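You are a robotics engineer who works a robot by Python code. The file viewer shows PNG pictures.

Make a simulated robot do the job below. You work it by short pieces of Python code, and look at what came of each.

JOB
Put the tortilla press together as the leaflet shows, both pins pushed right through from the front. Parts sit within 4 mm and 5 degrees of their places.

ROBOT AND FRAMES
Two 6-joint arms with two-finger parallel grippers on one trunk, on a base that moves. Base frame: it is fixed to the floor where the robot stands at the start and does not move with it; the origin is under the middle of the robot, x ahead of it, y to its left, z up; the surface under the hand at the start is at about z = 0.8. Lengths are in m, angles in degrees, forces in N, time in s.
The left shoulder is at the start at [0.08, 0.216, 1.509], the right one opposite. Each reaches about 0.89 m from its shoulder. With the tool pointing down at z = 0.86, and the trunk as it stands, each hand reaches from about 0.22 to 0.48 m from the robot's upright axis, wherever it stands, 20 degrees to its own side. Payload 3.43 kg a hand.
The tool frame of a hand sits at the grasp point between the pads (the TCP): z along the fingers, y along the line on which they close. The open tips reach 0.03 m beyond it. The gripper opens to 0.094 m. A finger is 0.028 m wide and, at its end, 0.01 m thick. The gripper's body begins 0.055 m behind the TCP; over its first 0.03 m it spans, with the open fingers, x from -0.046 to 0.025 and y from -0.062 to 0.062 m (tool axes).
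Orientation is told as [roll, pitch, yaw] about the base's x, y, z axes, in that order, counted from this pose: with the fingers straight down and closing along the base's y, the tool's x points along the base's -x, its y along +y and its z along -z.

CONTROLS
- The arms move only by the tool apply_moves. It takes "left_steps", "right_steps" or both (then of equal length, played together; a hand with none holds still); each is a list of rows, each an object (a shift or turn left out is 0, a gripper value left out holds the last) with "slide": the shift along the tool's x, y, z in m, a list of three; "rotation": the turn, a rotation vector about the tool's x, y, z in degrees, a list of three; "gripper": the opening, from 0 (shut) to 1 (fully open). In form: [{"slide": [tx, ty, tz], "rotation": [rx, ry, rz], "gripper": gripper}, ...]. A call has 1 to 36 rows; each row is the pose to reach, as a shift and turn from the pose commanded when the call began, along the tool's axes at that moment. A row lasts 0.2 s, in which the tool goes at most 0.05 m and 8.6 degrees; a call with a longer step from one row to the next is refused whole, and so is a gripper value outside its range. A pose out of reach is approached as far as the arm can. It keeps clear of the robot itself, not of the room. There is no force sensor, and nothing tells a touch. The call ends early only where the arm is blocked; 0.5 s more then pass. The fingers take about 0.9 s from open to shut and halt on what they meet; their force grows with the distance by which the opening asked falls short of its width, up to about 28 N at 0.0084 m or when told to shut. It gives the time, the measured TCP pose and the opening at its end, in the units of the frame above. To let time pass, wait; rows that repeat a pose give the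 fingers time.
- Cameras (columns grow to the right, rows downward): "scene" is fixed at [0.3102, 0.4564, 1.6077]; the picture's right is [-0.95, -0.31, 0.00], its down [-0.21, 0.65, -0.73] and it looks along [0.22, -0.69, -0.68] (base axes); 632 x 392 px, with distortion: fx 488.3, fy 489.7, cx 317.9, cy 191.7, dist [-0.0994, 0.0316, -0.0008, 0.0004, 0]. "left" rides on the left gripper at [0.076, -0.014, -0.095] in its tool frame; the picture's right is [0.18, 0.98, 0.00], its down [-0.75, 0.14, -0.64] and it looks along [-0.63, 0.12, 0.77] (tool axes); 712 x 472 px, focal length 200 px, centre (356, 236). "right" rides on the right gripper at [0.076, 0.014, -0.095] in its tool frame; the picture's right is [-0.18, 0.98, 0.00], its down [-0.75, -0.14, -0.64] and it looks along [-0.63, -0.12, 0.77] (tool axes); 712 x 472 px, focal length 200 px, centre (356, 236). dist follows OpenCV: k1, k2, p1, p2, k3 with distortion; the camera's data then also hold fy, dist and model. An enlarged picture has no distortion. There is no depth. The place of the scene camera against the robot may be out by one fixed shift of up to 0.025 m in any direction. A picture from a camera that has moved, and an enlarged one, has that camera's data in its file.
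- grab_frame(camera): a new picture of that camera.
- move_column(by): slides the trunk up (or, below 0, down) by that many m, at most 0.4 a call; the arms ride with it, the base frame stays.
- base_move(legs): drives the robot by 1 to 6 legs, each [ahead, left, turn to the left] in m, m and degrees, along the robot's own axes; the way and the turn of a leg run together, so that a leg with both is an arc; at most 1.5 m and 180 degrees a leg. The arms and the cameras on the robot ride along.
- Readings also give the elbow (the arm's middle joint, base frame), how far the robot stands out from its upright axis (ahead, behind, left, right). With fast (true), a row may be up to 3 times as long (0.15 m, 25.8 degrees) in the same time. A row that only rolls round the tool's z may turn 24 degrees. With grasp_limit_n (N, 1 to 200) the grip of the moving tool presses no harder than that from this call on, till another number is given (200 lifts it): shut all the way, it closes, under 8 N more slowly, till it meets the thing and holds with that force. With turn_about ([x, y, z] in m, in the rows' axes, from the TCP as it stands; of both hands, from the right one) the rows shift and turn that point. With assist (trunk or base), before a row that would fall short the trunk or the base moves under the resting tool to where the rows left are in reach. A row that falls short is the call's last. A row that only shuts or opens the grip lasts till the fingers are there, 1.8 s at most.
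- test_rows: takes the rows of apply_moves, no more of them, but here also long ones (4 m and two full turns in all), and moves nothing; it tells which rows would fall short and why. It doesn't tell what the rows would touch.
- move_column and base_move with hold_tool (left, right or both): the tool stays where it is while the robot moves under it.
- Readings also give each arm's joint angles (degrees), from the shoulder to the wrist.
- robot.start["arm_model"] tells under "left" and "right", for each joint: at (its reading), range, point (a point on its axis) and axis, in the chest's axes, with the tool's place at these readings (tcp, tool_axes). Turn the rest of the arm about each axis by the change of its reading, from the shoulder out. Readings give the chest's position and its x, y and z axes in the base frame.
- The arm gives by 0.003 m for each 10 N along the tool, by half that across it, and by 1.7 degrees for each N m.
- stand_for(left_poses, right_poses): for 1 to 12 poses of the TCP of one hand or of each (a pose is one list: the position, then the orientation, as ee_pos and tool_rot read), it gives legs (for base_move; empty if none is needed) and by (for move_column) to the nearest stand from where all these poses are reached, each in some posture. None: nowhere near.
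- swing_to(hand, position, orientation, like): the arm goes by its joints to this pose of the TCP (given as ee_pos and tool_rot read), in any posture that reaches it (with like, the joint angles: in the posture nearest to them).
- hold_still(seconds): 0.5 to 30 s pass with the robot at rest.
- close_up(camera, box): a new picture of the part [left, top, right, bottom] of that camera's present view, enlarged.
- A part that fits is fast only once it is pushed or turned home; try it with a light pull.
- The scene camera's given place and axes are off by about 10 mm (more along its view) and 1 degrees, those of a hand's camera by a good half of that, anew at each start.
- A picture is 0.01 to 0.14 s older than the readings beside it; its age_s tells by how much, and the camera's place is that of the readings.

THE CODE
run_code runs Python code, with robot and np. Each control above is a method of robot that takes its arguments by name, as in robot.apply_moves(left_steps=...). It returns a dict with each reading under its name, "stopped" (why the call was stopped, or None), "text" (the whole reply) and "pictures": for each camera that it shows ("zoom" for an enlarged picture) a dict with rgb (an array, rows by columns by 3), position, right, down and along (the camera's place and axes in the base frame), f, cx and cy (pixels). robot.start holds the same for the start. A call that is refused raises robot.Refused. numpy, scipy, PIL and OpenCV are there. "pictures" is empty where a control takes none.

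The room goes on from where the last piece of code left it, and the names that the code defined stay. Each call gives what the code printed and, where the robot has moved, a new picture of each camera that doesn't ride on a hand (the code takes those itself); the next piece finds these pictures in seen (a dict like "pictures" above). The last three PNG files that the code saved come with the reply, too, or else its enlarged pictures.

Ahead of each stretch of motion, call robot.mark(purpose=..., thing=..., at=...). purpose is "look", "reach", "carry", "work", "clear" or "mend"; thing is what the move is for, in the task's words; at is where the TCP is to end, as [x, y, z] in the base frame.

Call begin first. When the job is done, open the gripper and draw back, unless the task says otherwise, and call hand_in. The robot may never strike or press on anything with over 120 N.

Request:
begin()

```text
The code runs in /workdir/runs/start0.
time_s: 0.0
left_ee_pos: [0.4981, -0.0949, 1.1086]
left_tool_rot: [0.0, 0.0, 0.0]
left_opening: 0.094
left_joint angles: [-36.7, 30.7, 0.0, 84.0, 0.0, -114.6, 36.7]
left_elbow: [0.2514, 0.0863, 1.2153]
right_ee_pos: [0.4033, -0.5045, 1.032]
right_tool_rot: [-0.1, 0.0, 0.0]
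right_opening: 0.0941
right_joint angles: [41.9, 13.8, 0.0, 96.0, 0.0, -109.8, -41.9]
right_elbow: [0.1688, -0.3004, 1.1631]
trunk travel left (down, up): [-0.84, 0.0]
robot x, y, heading: [0.003, 0.0032, 0.1]
stands out: [0.552, 0.332, 0.313, 0.567]
chest position: [0.0003, -0.0, 1.5072]
chest axes: [[1.0, 0.0, -0.0002], [0.0, 1.0, 0.0001], [0.0002, -0.0001, 1.0]]
at 0 s; pictures: scene
```

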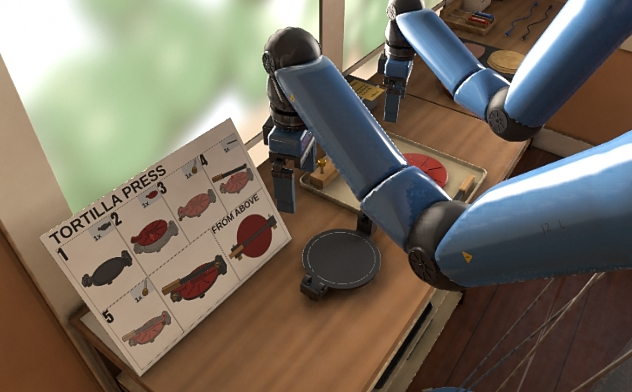

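```python
from PIL import Image
import json
print({k:(v if k not in('pictures',) else None) for k,v in robot.start.items()})
def sv(p,name,scale=1):
    im=Image.fromarray(np.asarray(p['rgb']).astype('uint8'))
    if scale!=1: im=im.resize((int(im.width*scale),int(im.height*scale)),Image.LANCZOS)
    im.save(name)
r=robot.close_up(camera='scene',box=[30,110,300,380]); sv(r['pictures']['zoom'],'leaf.png'); print({k:v for k,v in r['pictures']['zoom'].items() if k!='rgb'}, r['pictures']['zoom']['rgb'].shape)
r=robot.grab_frame(camera='left'); L0=r['pictures']['left']; sv(L0,'l.png',1.5)
r=robot.grab_frame(camera='right'); R0=r['pictures']['right']; sv(R0,'r.png',1.5)
```

```text
{'stopped': None, 'text': 'time_s: 0.0\nleft_ee_pos: [0.4981, -0.0949, 1.1086]\nleft_tool_rot: [0.0, 0.0, 0.0]\nleft_opening: 0.094\nleft_joint angles: [-36.7, 30.7, 0.0, 84.0, 0.0, -114.6, 36.7]\nleft_elbow: [0.2514, 0.0863, 1.2153]\nright_ee_pos: [0.4033, -0.5045, 1.032]\nright_tool_rot: [-0.1, 0.0, 0.0]\nright_opening: 0.0941\nright_joint angles: [41.9, 13.8, 0.0, 96.0, 0.0, -109.8, -41.9]\nright_elbow: [0.1688, -0.3004, 1.1631]\ntrunk travel left (down, up): [-0.84, 0.0]\nrobot x, y, heading: [0.003, 0.0032, 0.1]\nstands out: [0.552, 0.332, 0.313, 0.567]\nchest position: [0.0003, -0.0, 1.5072]\nchest axes: [[1.0, 0.0, -0.0002], [0.0, 1.0, 0.0001], [0.0002, -0.0001, 1.0]]', 'time_s': 0.0, 'left_ee_pos': [0.4981, -0.0949, 1.1086], 'left_tool_rot': [0.0, 0.0, 0.0], 'left_opening': 0.094, 'left_joint angles': [-36.7, 30.7, 0.0, 84.0, 0.0, -114.6, 36.7], 'left_elbow': [0.2514, 0.0863, 1.2153], 'right_ee_pos': [0.4033, -0.5045, 1.032], 'right_tool_rot': [-0.1, 0.0, 0.0], 'right_opening': 0.0941, 'right_joint angles': [41.9, 13.8, 0.0, 96.0, 0.0, -109.8, -41.9], 'right_elbow': [0.1688, -0.3004, 1.1631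], 'trunk travel left (down, up)': [-0.84, 0.0], 'robot x, y, heading': [0.003, 0.0032, 0.1], 'stands out': [0.552, 0.332, 0.313, 0.567], 'chest position': [0.0003, -0.0, 1.5072], 'chest axes': [[1.0, 0.0, -0.0002], [0.0, 1.0, 0.0001], [0.0002, -0.0001, 1.0]], 'pictures': None, 'arm_model': {'left': {'at': [-36.69, 30.67, 0.0, 83.96, 0.0, -114.63, 36.69], 'range': [[-107.0, 107.0], [-66.0, 124.0], [0.0, 0.0], [2.0, 147.0], [-164.0, 164.0], [-115.0, 115.0], [-172.0, 172.0]], 'point': [[0.0797, 0.2158, 0.1021], [0.0797, 0.2158, 0.0002], [0.1242, 0.1827, -0.0933], [0.2535, 0.0863, -0.2926], [0.34, 0.0219, -0.2838], [0.4974, -0.0953, -0.1938], [0.4974, -0.0954, -0.2638]], 'axis': [[-0.0002, 0.0001, 1.0], [-0.5974, -0.8019, 0.0], [0.0, 0.0, 0.0], [-0.5974, -0.8019, 0.0], [-0.7288, 0.543, -0.4171], [-0.5974, -0.8019, -0.0001], [-0.0003, 0.0002, 1.0]], 'slides': [False, False, False, False, False, False, False], 'tcp': [0.4974, -0.0954, -0.3988], 'tool_axes': [[-1.0, 0.0, -0.0003], [0.0, 1.0, -0.0002], [0.0003, -0.0002, -1.0]]}, 'right': {'at': [41.89, 13.77, 0.0, 95.99, -0.01, -109.77, -41.89], 'range': [[-107.0, 107.0], [-66.0, 124.0], [0.0, 0.0], [2.0, 147.0], [-164.0, 164.0], [-115.0, 115.0], [-172.0, 172.0]], 'point': [[0.0797, -0.2154, 0.1021], [0.0797, -0.2154, 0.0003], [0.099, -0.2327, -0.1053], [0.1708, -0.2971, -0.3429], [0.2513, -0.3693, -0.3434], [0.4025, -0.505, -0.2703], [0.4025, -0.505, -0.3403]], 'axis': [[0.0002, -0.0001, -1.0], [-0.6677, -0.7445, 0.0], [0.0, 0.0, 0.0], [-0.6677, -0.7445, 0.0], [0.7005, -0.6283, 0.3384], [-0.6677, -0.7444, 0.0], [0.0001, -0.0002, -1.0]], 'slides': [False, False, False, False, False, False, False], 'tcp': [0.4026, -0.505, -0.4753], 'tool_axes': [[-1.0, 0.0, -0.0001], [0.0, 1.0, -0.0002], [0.0001, -0.0002, -1.0]]}}}
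{'position': array([0.3102, 0.4564, 1.6077]), 'right': array([-0.952 , -0.3062,  0.    ]), 'down': array([-0.2093,  0.6506, -0.73  ]), 'along': array([ 0.2236, -0.695 , -0.6834]), 'f': 676.0, 'cx': 479.1, 'cy': 116.6, 'age_s': 0.095} (389, 632, 3)
at 0 s; pictures: leaf.png, l.png, r.png
```

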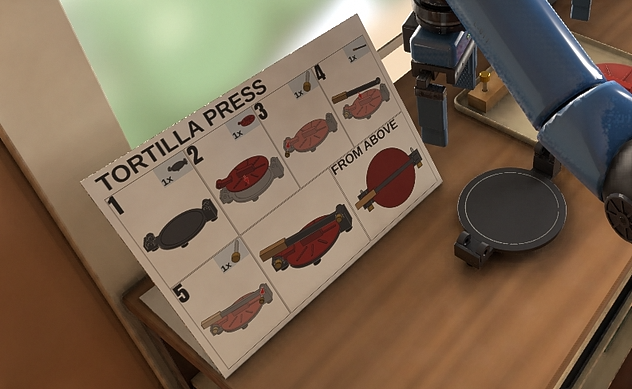

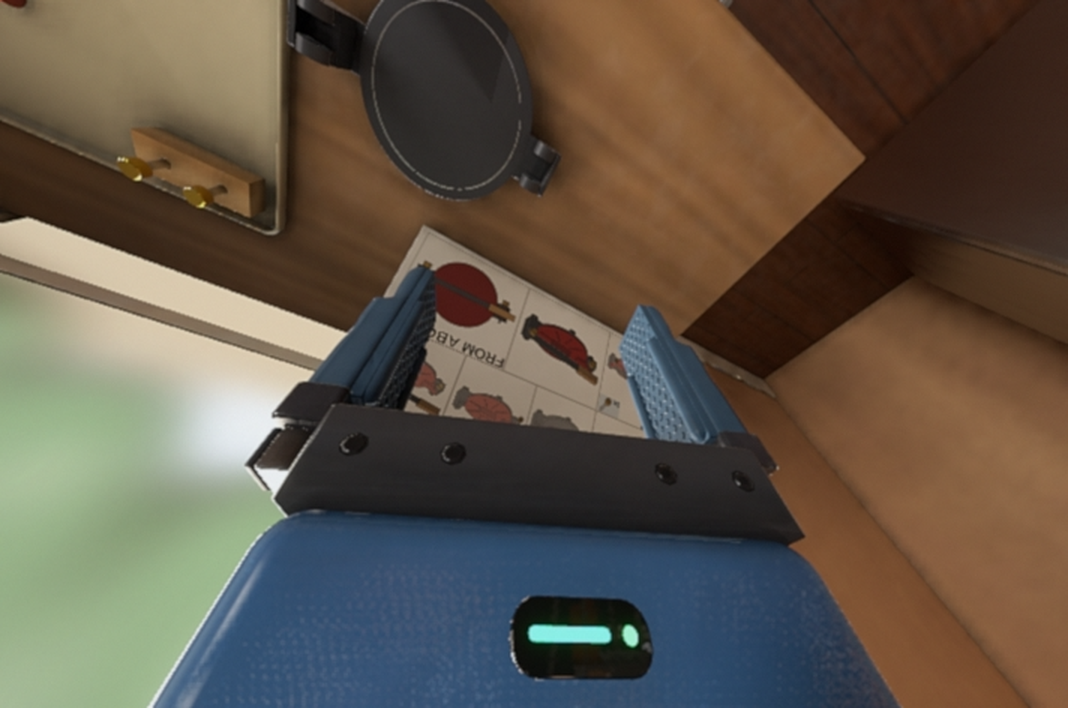

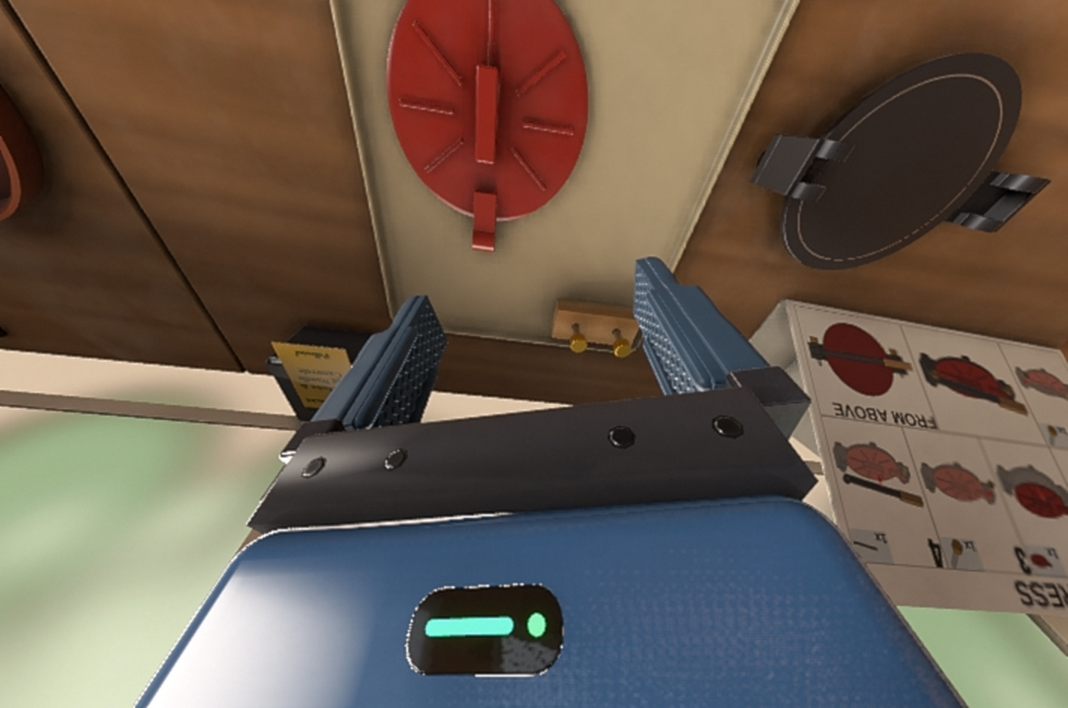

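```python
def zoom(cam,box,name=None,scale=1):
    r=robot.close_up(camera=cam,box=box); p=r['pictures']['zoom']
    if name: sv(p,name,scale)
    return p
a=zoom('scene',[60,200,190,290],'a.png',2)
b=zoom('scene',[160,140,265,235],'b.png',2)
c=zoom('scene',[150,210,290,315],'c.png',2)
```

```text
at 0 s; pictures: a.png, b.png, c.png
```

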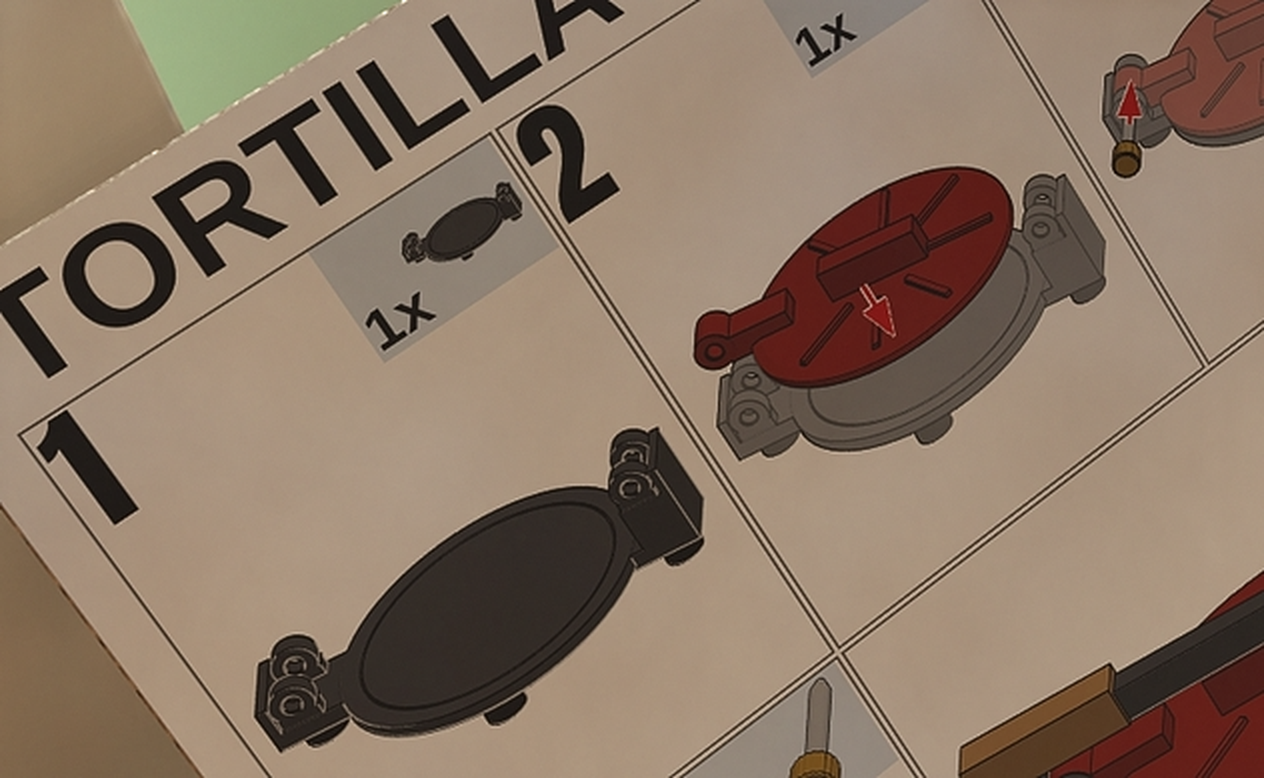

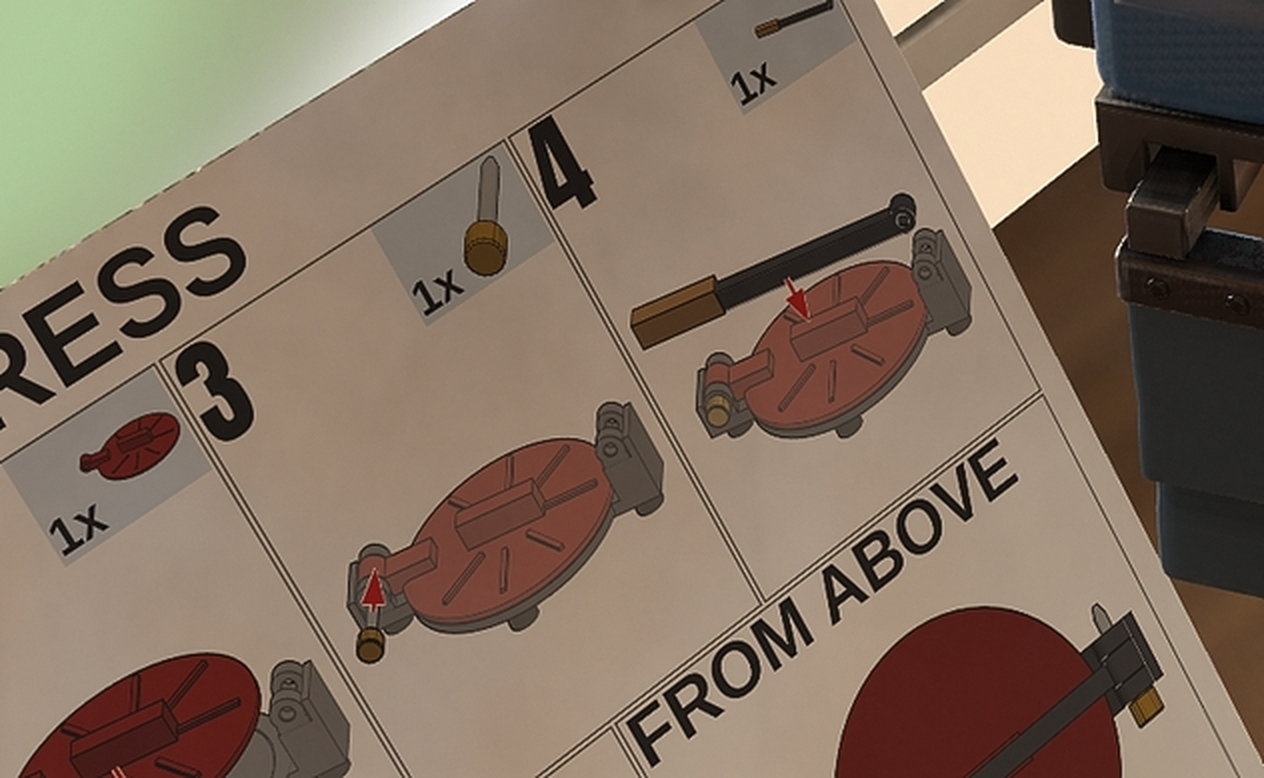

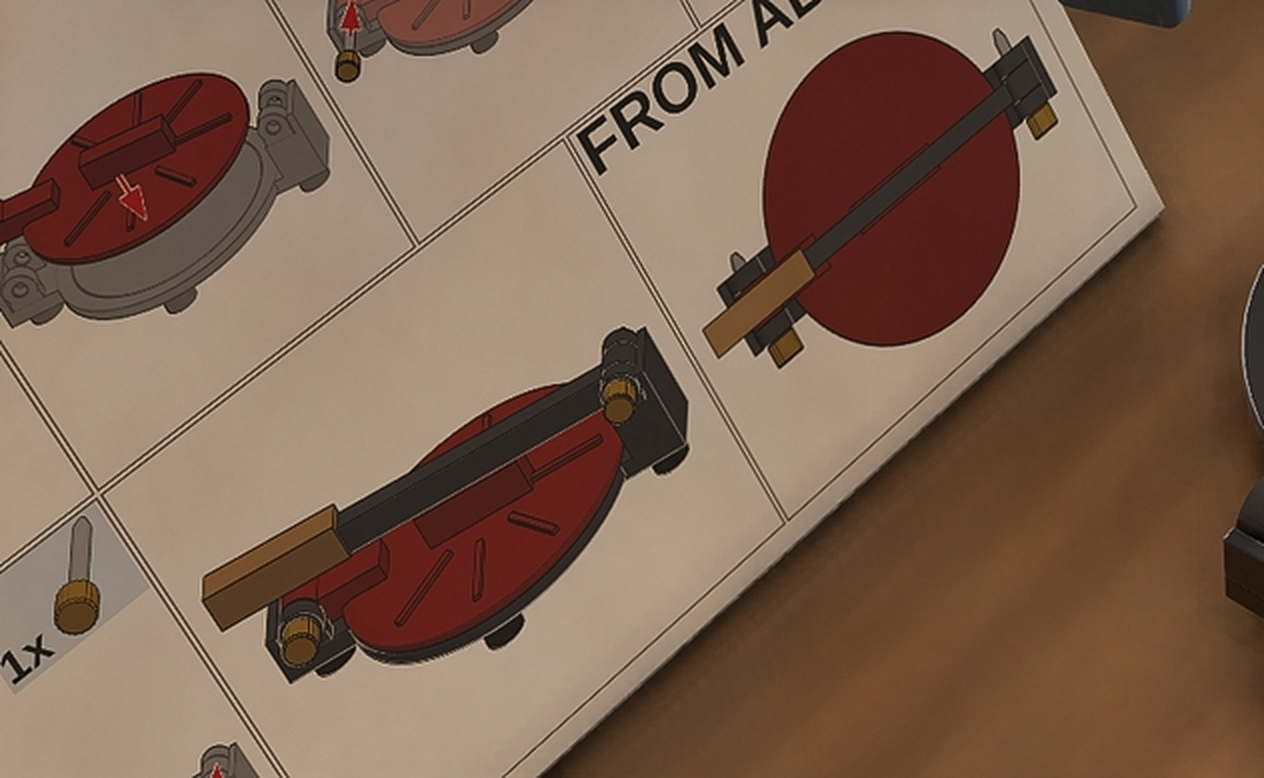

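```python
a=zoom('scene',[285,200,395,310],'a.png',2)
b=zoom('scene',[290,120,500,240],'b.png',2)
c=zoom('scene',[100,275,200,365],'c.png',2)
```

```text
at 0 s; pictures: a.png, b.png, c.png
```

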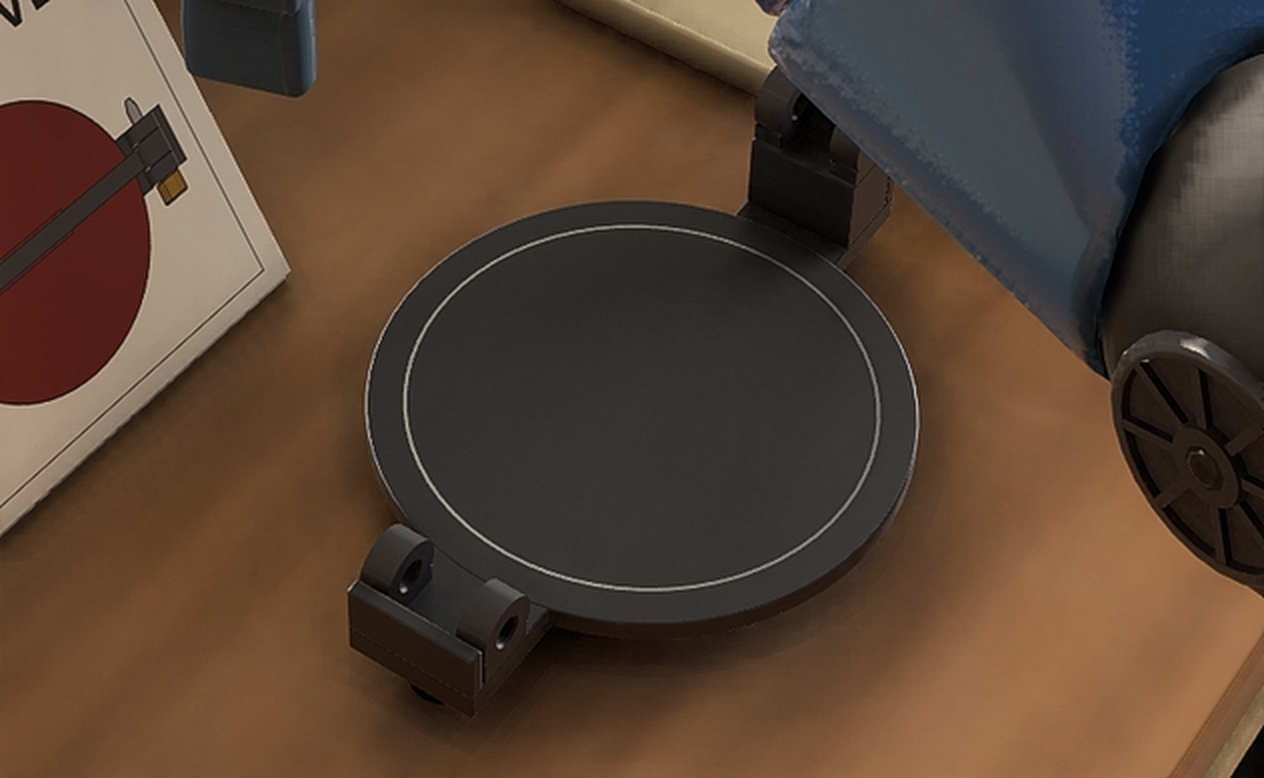

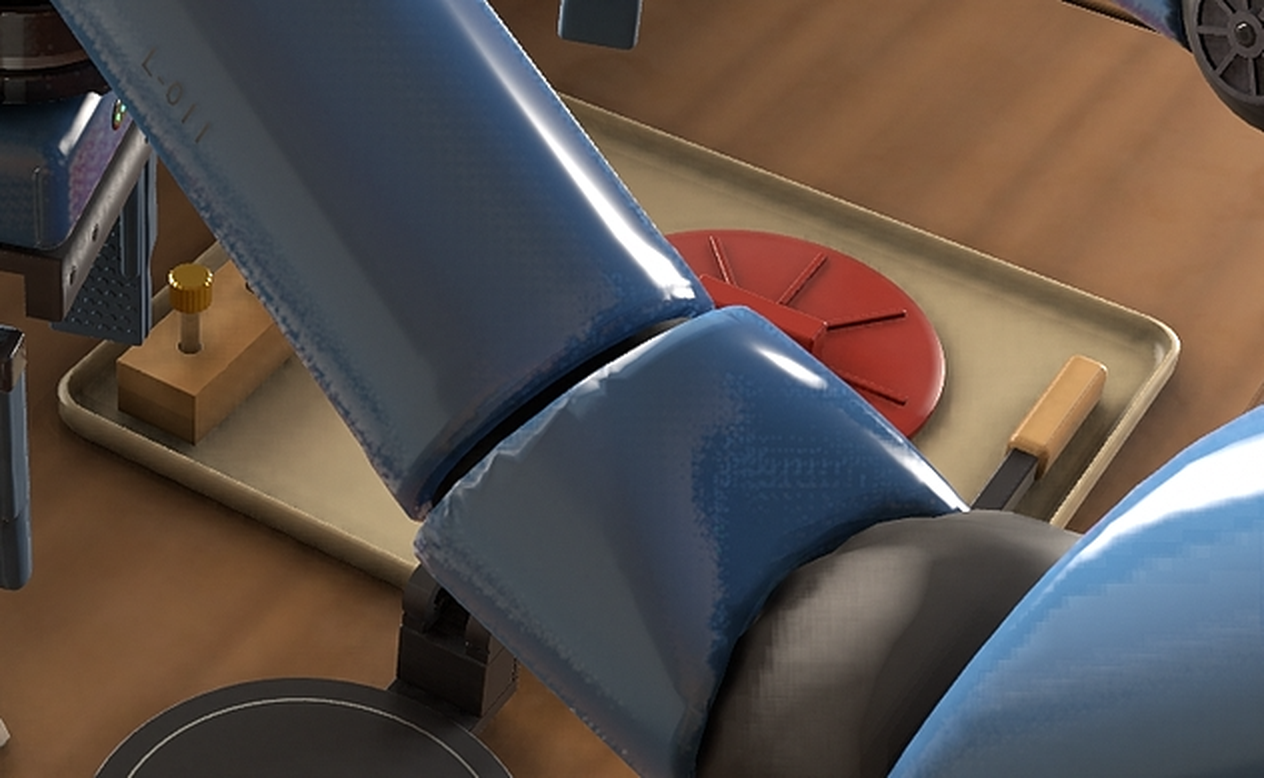

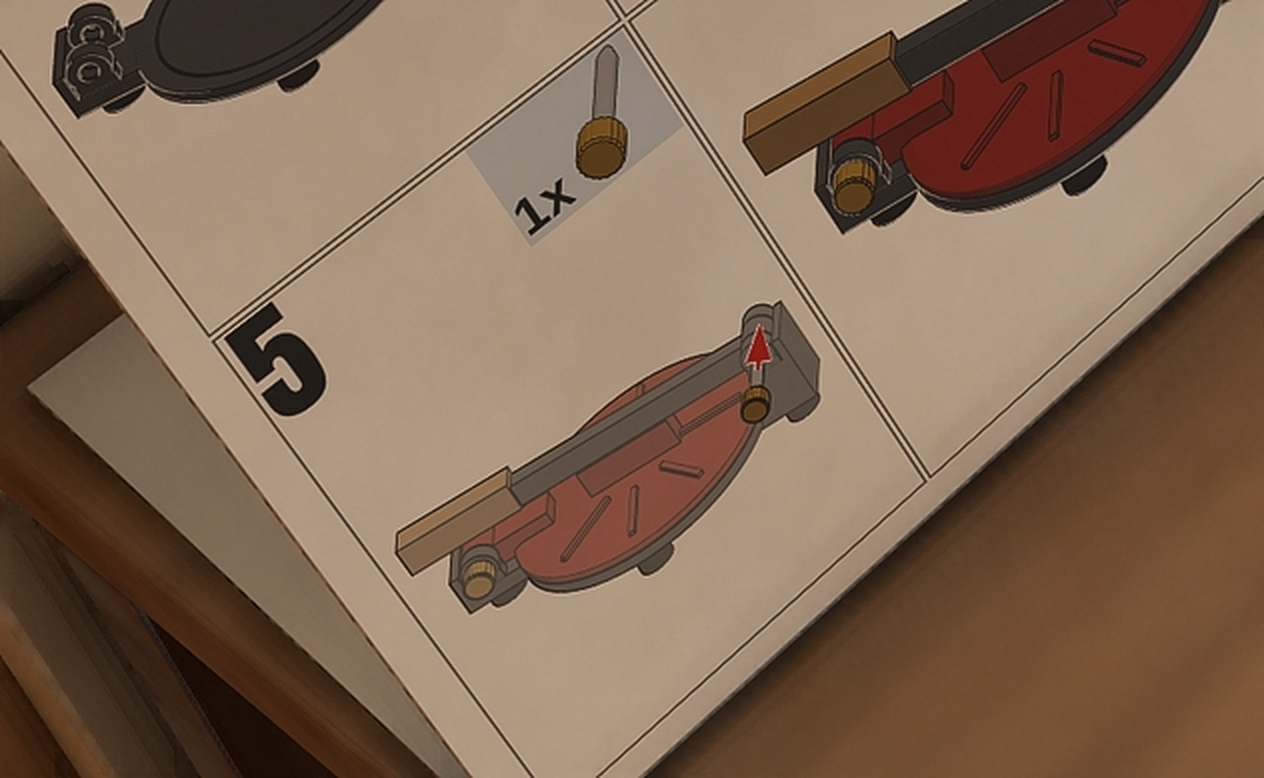

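```python
def info(p): return {k:(np.round(v,4).tolist() if isinstance(v,np.ndarray) else v) for k,v in p.items() if k!='rgb'}
ZL1=zoom('left',[170,0,390,146],'a.png',2); print(info(ZL1),ZL1['rgb'].shape)
ZR1=zoom('right',[490,20,712,190],'b.png',2); print(info(ZR1))
ZR2=zoom('right',[200,0,450,180],'c.png',2); print(info(ZR2))
print(info(L0)); print(info(R0)); print(info(robot.start['pictures']['scene']))
```

```text
{'position': [0.4228, -0.1101, 1.2048], 'right': [-0.1832, 0.9831, 0.0008], 'down': [0.7528, 0.1398, 0.6432], 'along': [0.6322, 0.1185, -0.7657], 'f': 647.1, 'cx': 601.7, 'cy': 763.0, 'age_s': 0.041} (472, 712, 3)
{'position': [0.3276, -0.492, 1.1275], 'right': [0.1844, 0.9828, -0.0009], 'down': [0.7539, -0.1409, 0.6418], 'along': [0.6306, -0.1189, -0.7669], 'f': 555.8, 'cx': -276.4, 'cy': 599.7, 'age_s': 0.049}
{'position': [0.3276, -0.492, 1.1275], 'right': [0.1844, 0.9828, -0.0009], 'down': [0.7539, -0.1409, 0.6418], 'along': [0.6306, -0.1189, -0.7669], 'f': 524.9, 'cx': 437.3, 'cy': 618.8, 'age_s': 0.049}
{'position': [0.4228, -0.1101, 1.2048], 'right': [-0.1832, 0.9831, 0.0008], 'down': [0.7528, 0.1398, 0.6432], 'along': [0.6322, 0.1185, -0.7657], 'f': 200.2, 'cx': 356.0, 'cy': 236.0, 'age_s': 0.041}
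{'position': [0.3276, -0.492, 1.1275], 'right': [0.1844, 0.9828, -0.0009], 'down': [0.7539, -0.1409, 0.6418], 'along': [0.6306, -0.1189, -0.7669], 'f': 200.2, 'cx': 356.0, 'cy': 236.0, 'age_s': 0.049}
{'position': [0.3102, 0.4564, 1.6077], 'right': [-0.952, -0.3062, 0.0], 'down': [-0.2093, 0.6506, -0.73], 'along': [0.2236, -0.695, -0.6834], 'f': 488.3, 'cx': 317.9, 'cy': 191.7, 'fy': 489.7, 'dist': [-0.0994, 0.0316, -0.0008, 0.0004, 0.0], 'model': 'radial', 'age_s': 0.095}
at 0 s; pictures: a.png, b.png, c.png
```

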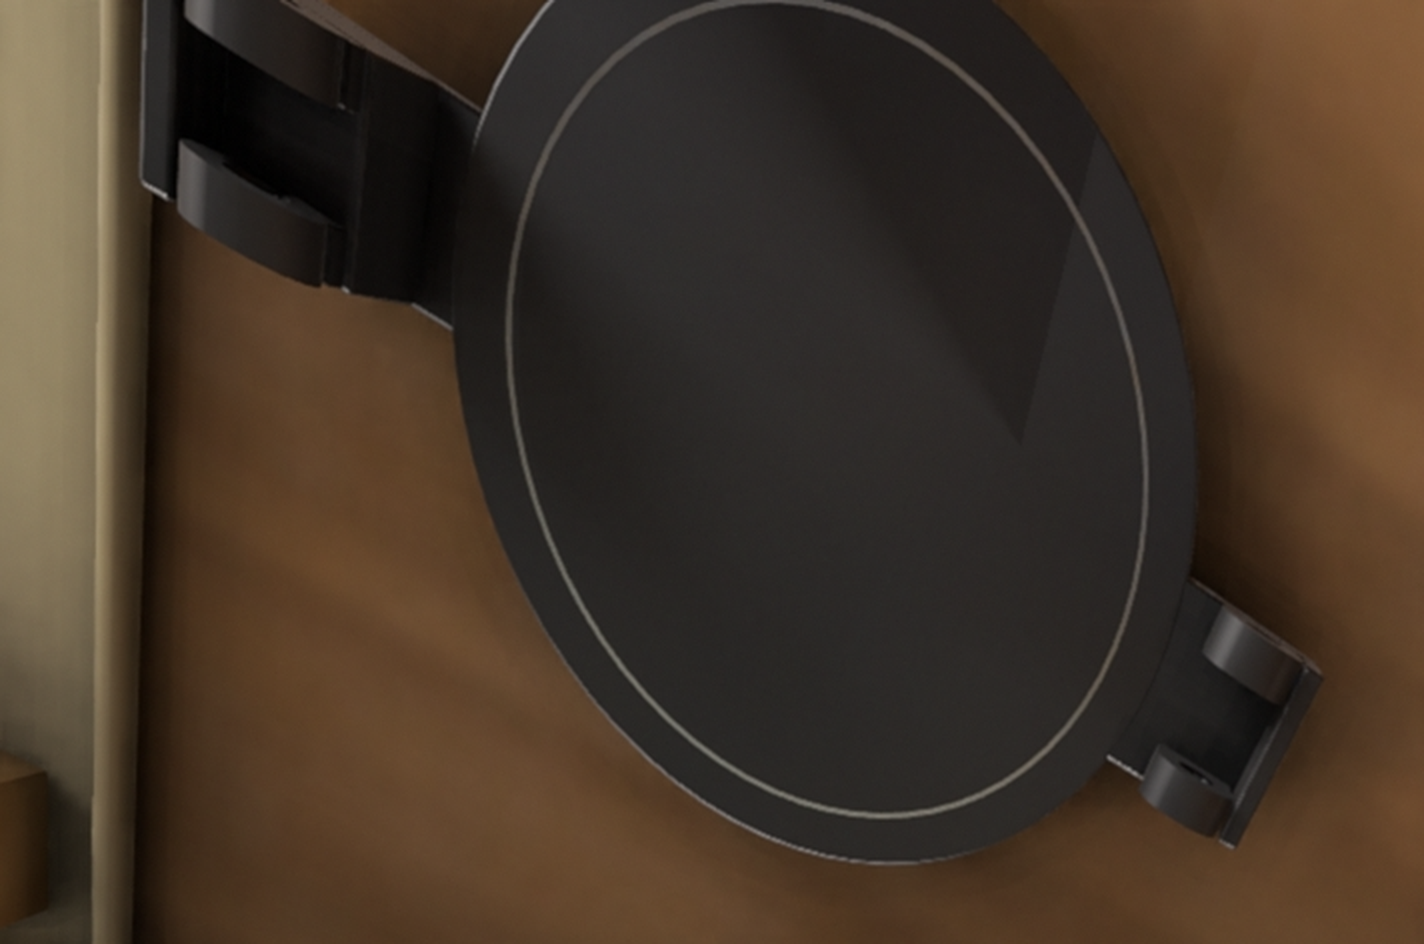

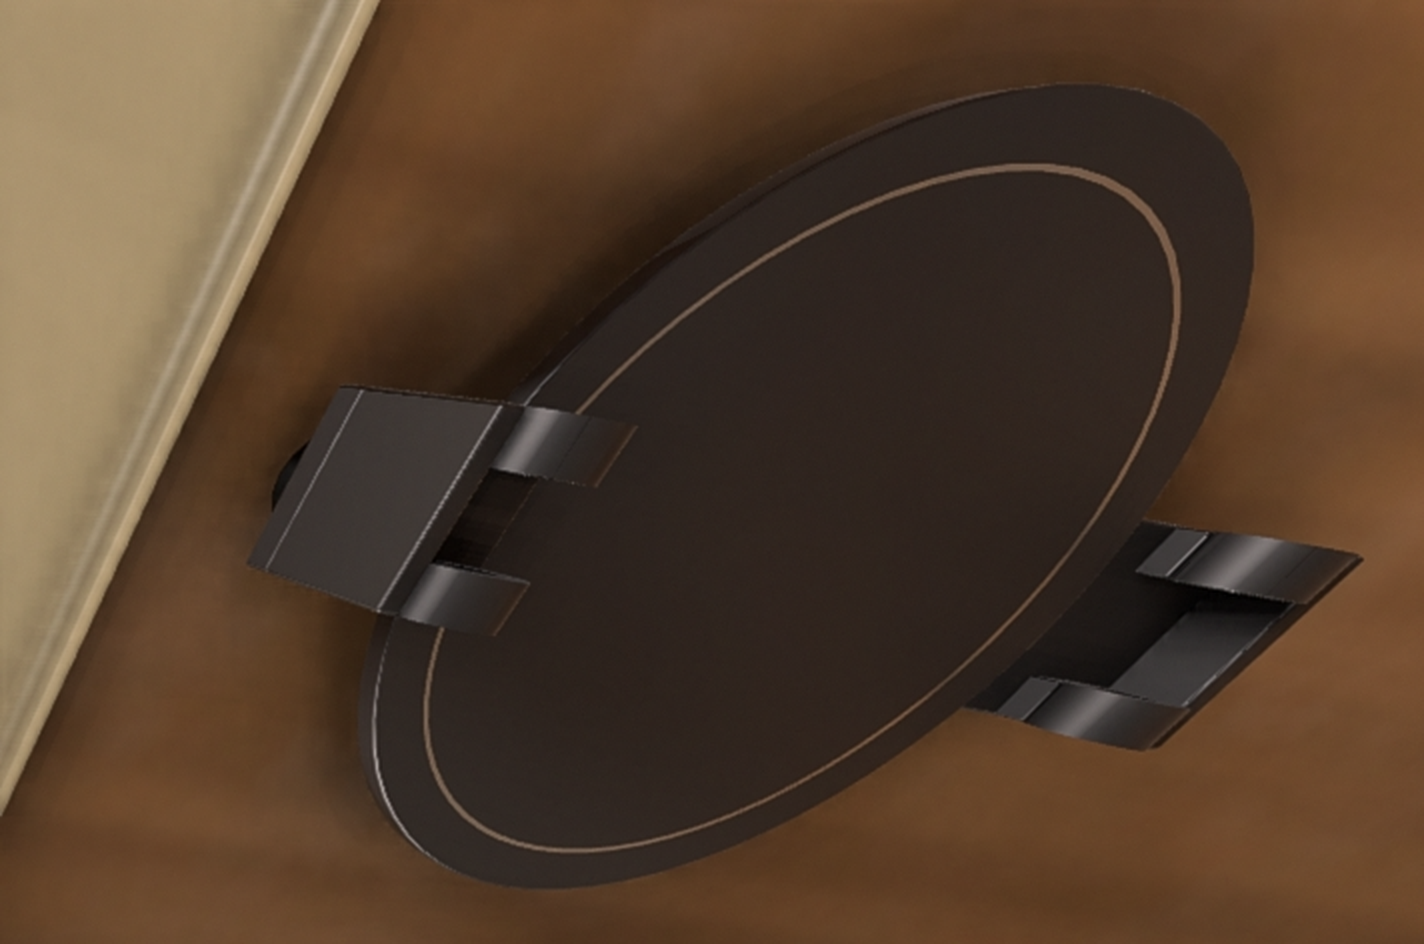

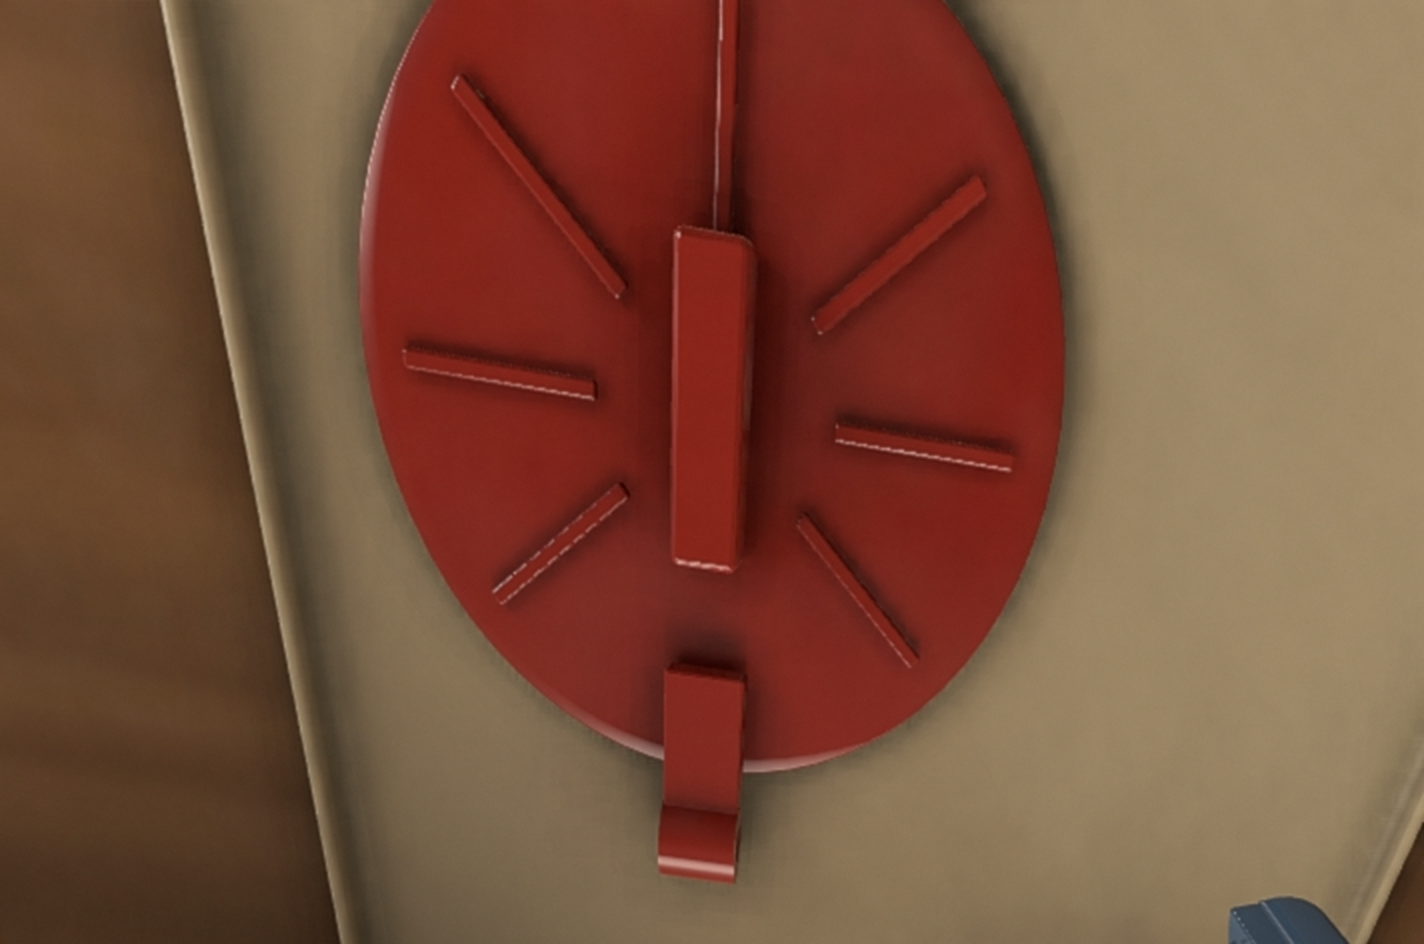

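```python
import cv2
from scipy.spatial.transform import Rotation as Rot
from scipy.optimize import least_squares
np.set_printoptions(precision=4,suppress=True,linewidth=160)
def camR(p):
    R=np.array([p['right'],p['down'],p['along']],float).T
    U,S,Vt=np.linalg.svd(R); return U@Vt
def ray(p,u,v):
    if p.get('dist') is not None and np.any(np.array(p['dist'])!=0):
        K=np.array([[p['f'],0,p['cx']],[0,p.get('fy',p['f']),p['cy']],[0,0,1]])
        x,y=cv2.undistortPoints(np.array([[[u,v]]],float),K,np.array(p['dist']))[0,0]
    else:
        x=(u-p['cx'])/p['f']; y=(v-p['cy'])/p.get('fy',p['f'])
    d=camR(p)@np.array([x,y,1.]); return np.array(p['position'],float),d/np.linalg.norm(d)
def proj(p,X):
    X=np.atleast_2d(X); c=(X-np.array(p['position']))@camR(p)
    x=c[:,0]/c[:,2]; y=c[:,1]/c[:,2]
    if p.get('dist') is not None and np.any(np.array(p['dist'])!=0):
        k1,k2,p1,p2,k3=p['dist']; r2=x*x+y*y; s=1+k1*r2+k2*r2*r2+k3*r2**3
        x,y=x*s+2*p1*x*y+p2*(r2+2*x*x), y*s+p1*(r2+2*y*y)+2*p2*x*y
    return np.c_[p['cx']+p['f']*x,p['cy']+p.get('fy',p['f'])*y]
def onz(p,u,v,z):
    o,d=ray(p,u,v); return o+d*(z-o[2])/d[2]
def tri(*obs):
    A=np.zeros((3,3));b=np.zeros(3);rs=[]
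    for p,u,v in obs:
        o,d=ray(p,u,v); M=np.eye(3)-np.outer(d,d); A+=M;b+=M@o; rs.append((o,M))
    X=np.linalg.solve(A,b); return X,[round(float(np.linalg.norm(M@(X-o))),4) for o,M in rs]
def h(x): return (x-0.5)/2   # from 2x picture
ZS1=zoom('scene',[285,200,395,310]); print(info(ZS1))
def ring(p,thr=None):
    g=p['rgb'].astype(np.float32).mean(2)
    th=cv2.morphologyEx(g,cv2.MORPH_TOPHAT,np.ones((7,7),np.uint8))
    return th
def fit_ell(p,pts):
    # refine along normals
    g=ring(p); e=cv2.fitEllipse(np.array(pts,np.float32))
    for it in range(3):
        (cx,cy),(a,b),an=e; an=np.radians(an); out=[]
        for t in np.linspace(0,2*np.pi,180,endpoint=False):
            Rm=np.array([[np.cos(an),-np.sin(an)],[np.sin(an),np.cos(an)]])
            q=np.array([cx,cy])+Rm@np.array([a/2*np.cos(t),b/2*np.sin(t)]); n=Rm@np.array([np.cos(t)/a,np.sin(t)/b]); n/=np.linalg.norm(n)
            s=np.linspace(-5,5,41); P=(q[None]+s[:,None]*n).astype(np.float32)
            if P.min()<1 or P[:,0].max()>g.shape[1]-2 or P[:,1].max()>g.shape[0]-2: continue
            w=cv2.remap(g,P[None,:,0].copy(),P[None,:,1].copy(),cv2.INTER_LINEAR)[0]
            if w.max()<18: continue
            w=np.clip(w-w.max()*.5,0,None); out.append(q+n*(w@s/w.sum()))
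        out=np.array(out); e=cv2.fitEllipse(out.astype(np.float32))
    return out
rl=fit_ell(ZL1,h(np.array([[509,330],[570,112],[770,3],[1000,110],[1146,480],[1060,735],[880,817],[620,665]])))
rr=fit_ell(ZR1,h(np.array([[426,710],[580,851],[900,710],[1178,300],[1030,167],[720,290]])))
rs=fit_ell(ZS1,h(np.array([[405,400],[640,226],[879,410],[645,590],[480,275],[800,540]])))
def circ(P):
    A=np.c_[2*P[:,0],2*P[:,1],np.ones(len(P))]; s=np.linalg.lstsq(A,(P[:,:2]**2).sum(1),rcond=None)[0]
    r=np.sqrt(s[2]+s[0]**2+s[1]**2); return np.array([s[0],s[1],r,np.std(np.linalg.norm(P[:,:2]-s[:2],axis=1))])
for z in [0.81,0.82,0.83,0.84]:
    print(z,[circ(np.array([onz(p,u,v,z) for u,v in pts])) for p,pts in((ZL1,rl),(ZR1,rr),(ZS1,rs))])
ZL2=zoom('left',[60,70,200,163],'a.png',2)
ZR3=zoom('right',[350,180,450,246],'b.png',2)
ZS2=zoom('scene',[295,140,355,200],'c.png',2)
```

```text
{'position': [0.3102, 0.4564, 1.6077], 'right': [-0.952, -0.3062, 0.0], 'down': [-0.2093, 0.6506, -0.73], 'along': [0.2236, -0.695, -0.6834], 'f': 1717.0, 'cx': 237.5, 'cy': -29.3, 'age_s': 0.095}
0.81 [array([ 0.444 , -0.1943,  0.0731,  0.0001]), array([ 0.445 , -0.1772,  0.074 ,  0.0003]), array([ 0.4634, -0.1805,  0.0697,  0.0005])]
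0.82 [array([ 0.4435, -0.1922,  0.0712,  0.0001]), array([ 0.4413, -0.1871,  0.0717,  0.0003]), array([ 0.4615, -0.1725,  0.0688,  0.0004])]
0.83 [array([ 0.443 , -0.19  ,  0.0694,  0.0001]), array([ 0.4376, -0.1971,  0.0694,  0.0003]), array([ 0.4595, -0.1646,  0.068 ,  0.0004])]
0.84 [array([ 0.4424, -0.1879,  0.0675,  0.0001]), array([ 0.4339, -0.207 ,  0.067 ,  0.0003]), array([ 0.4576, -0.1566,  0.0671,  0.0004])]
at 0 s; pictures: a.png, b.png, c.png
```

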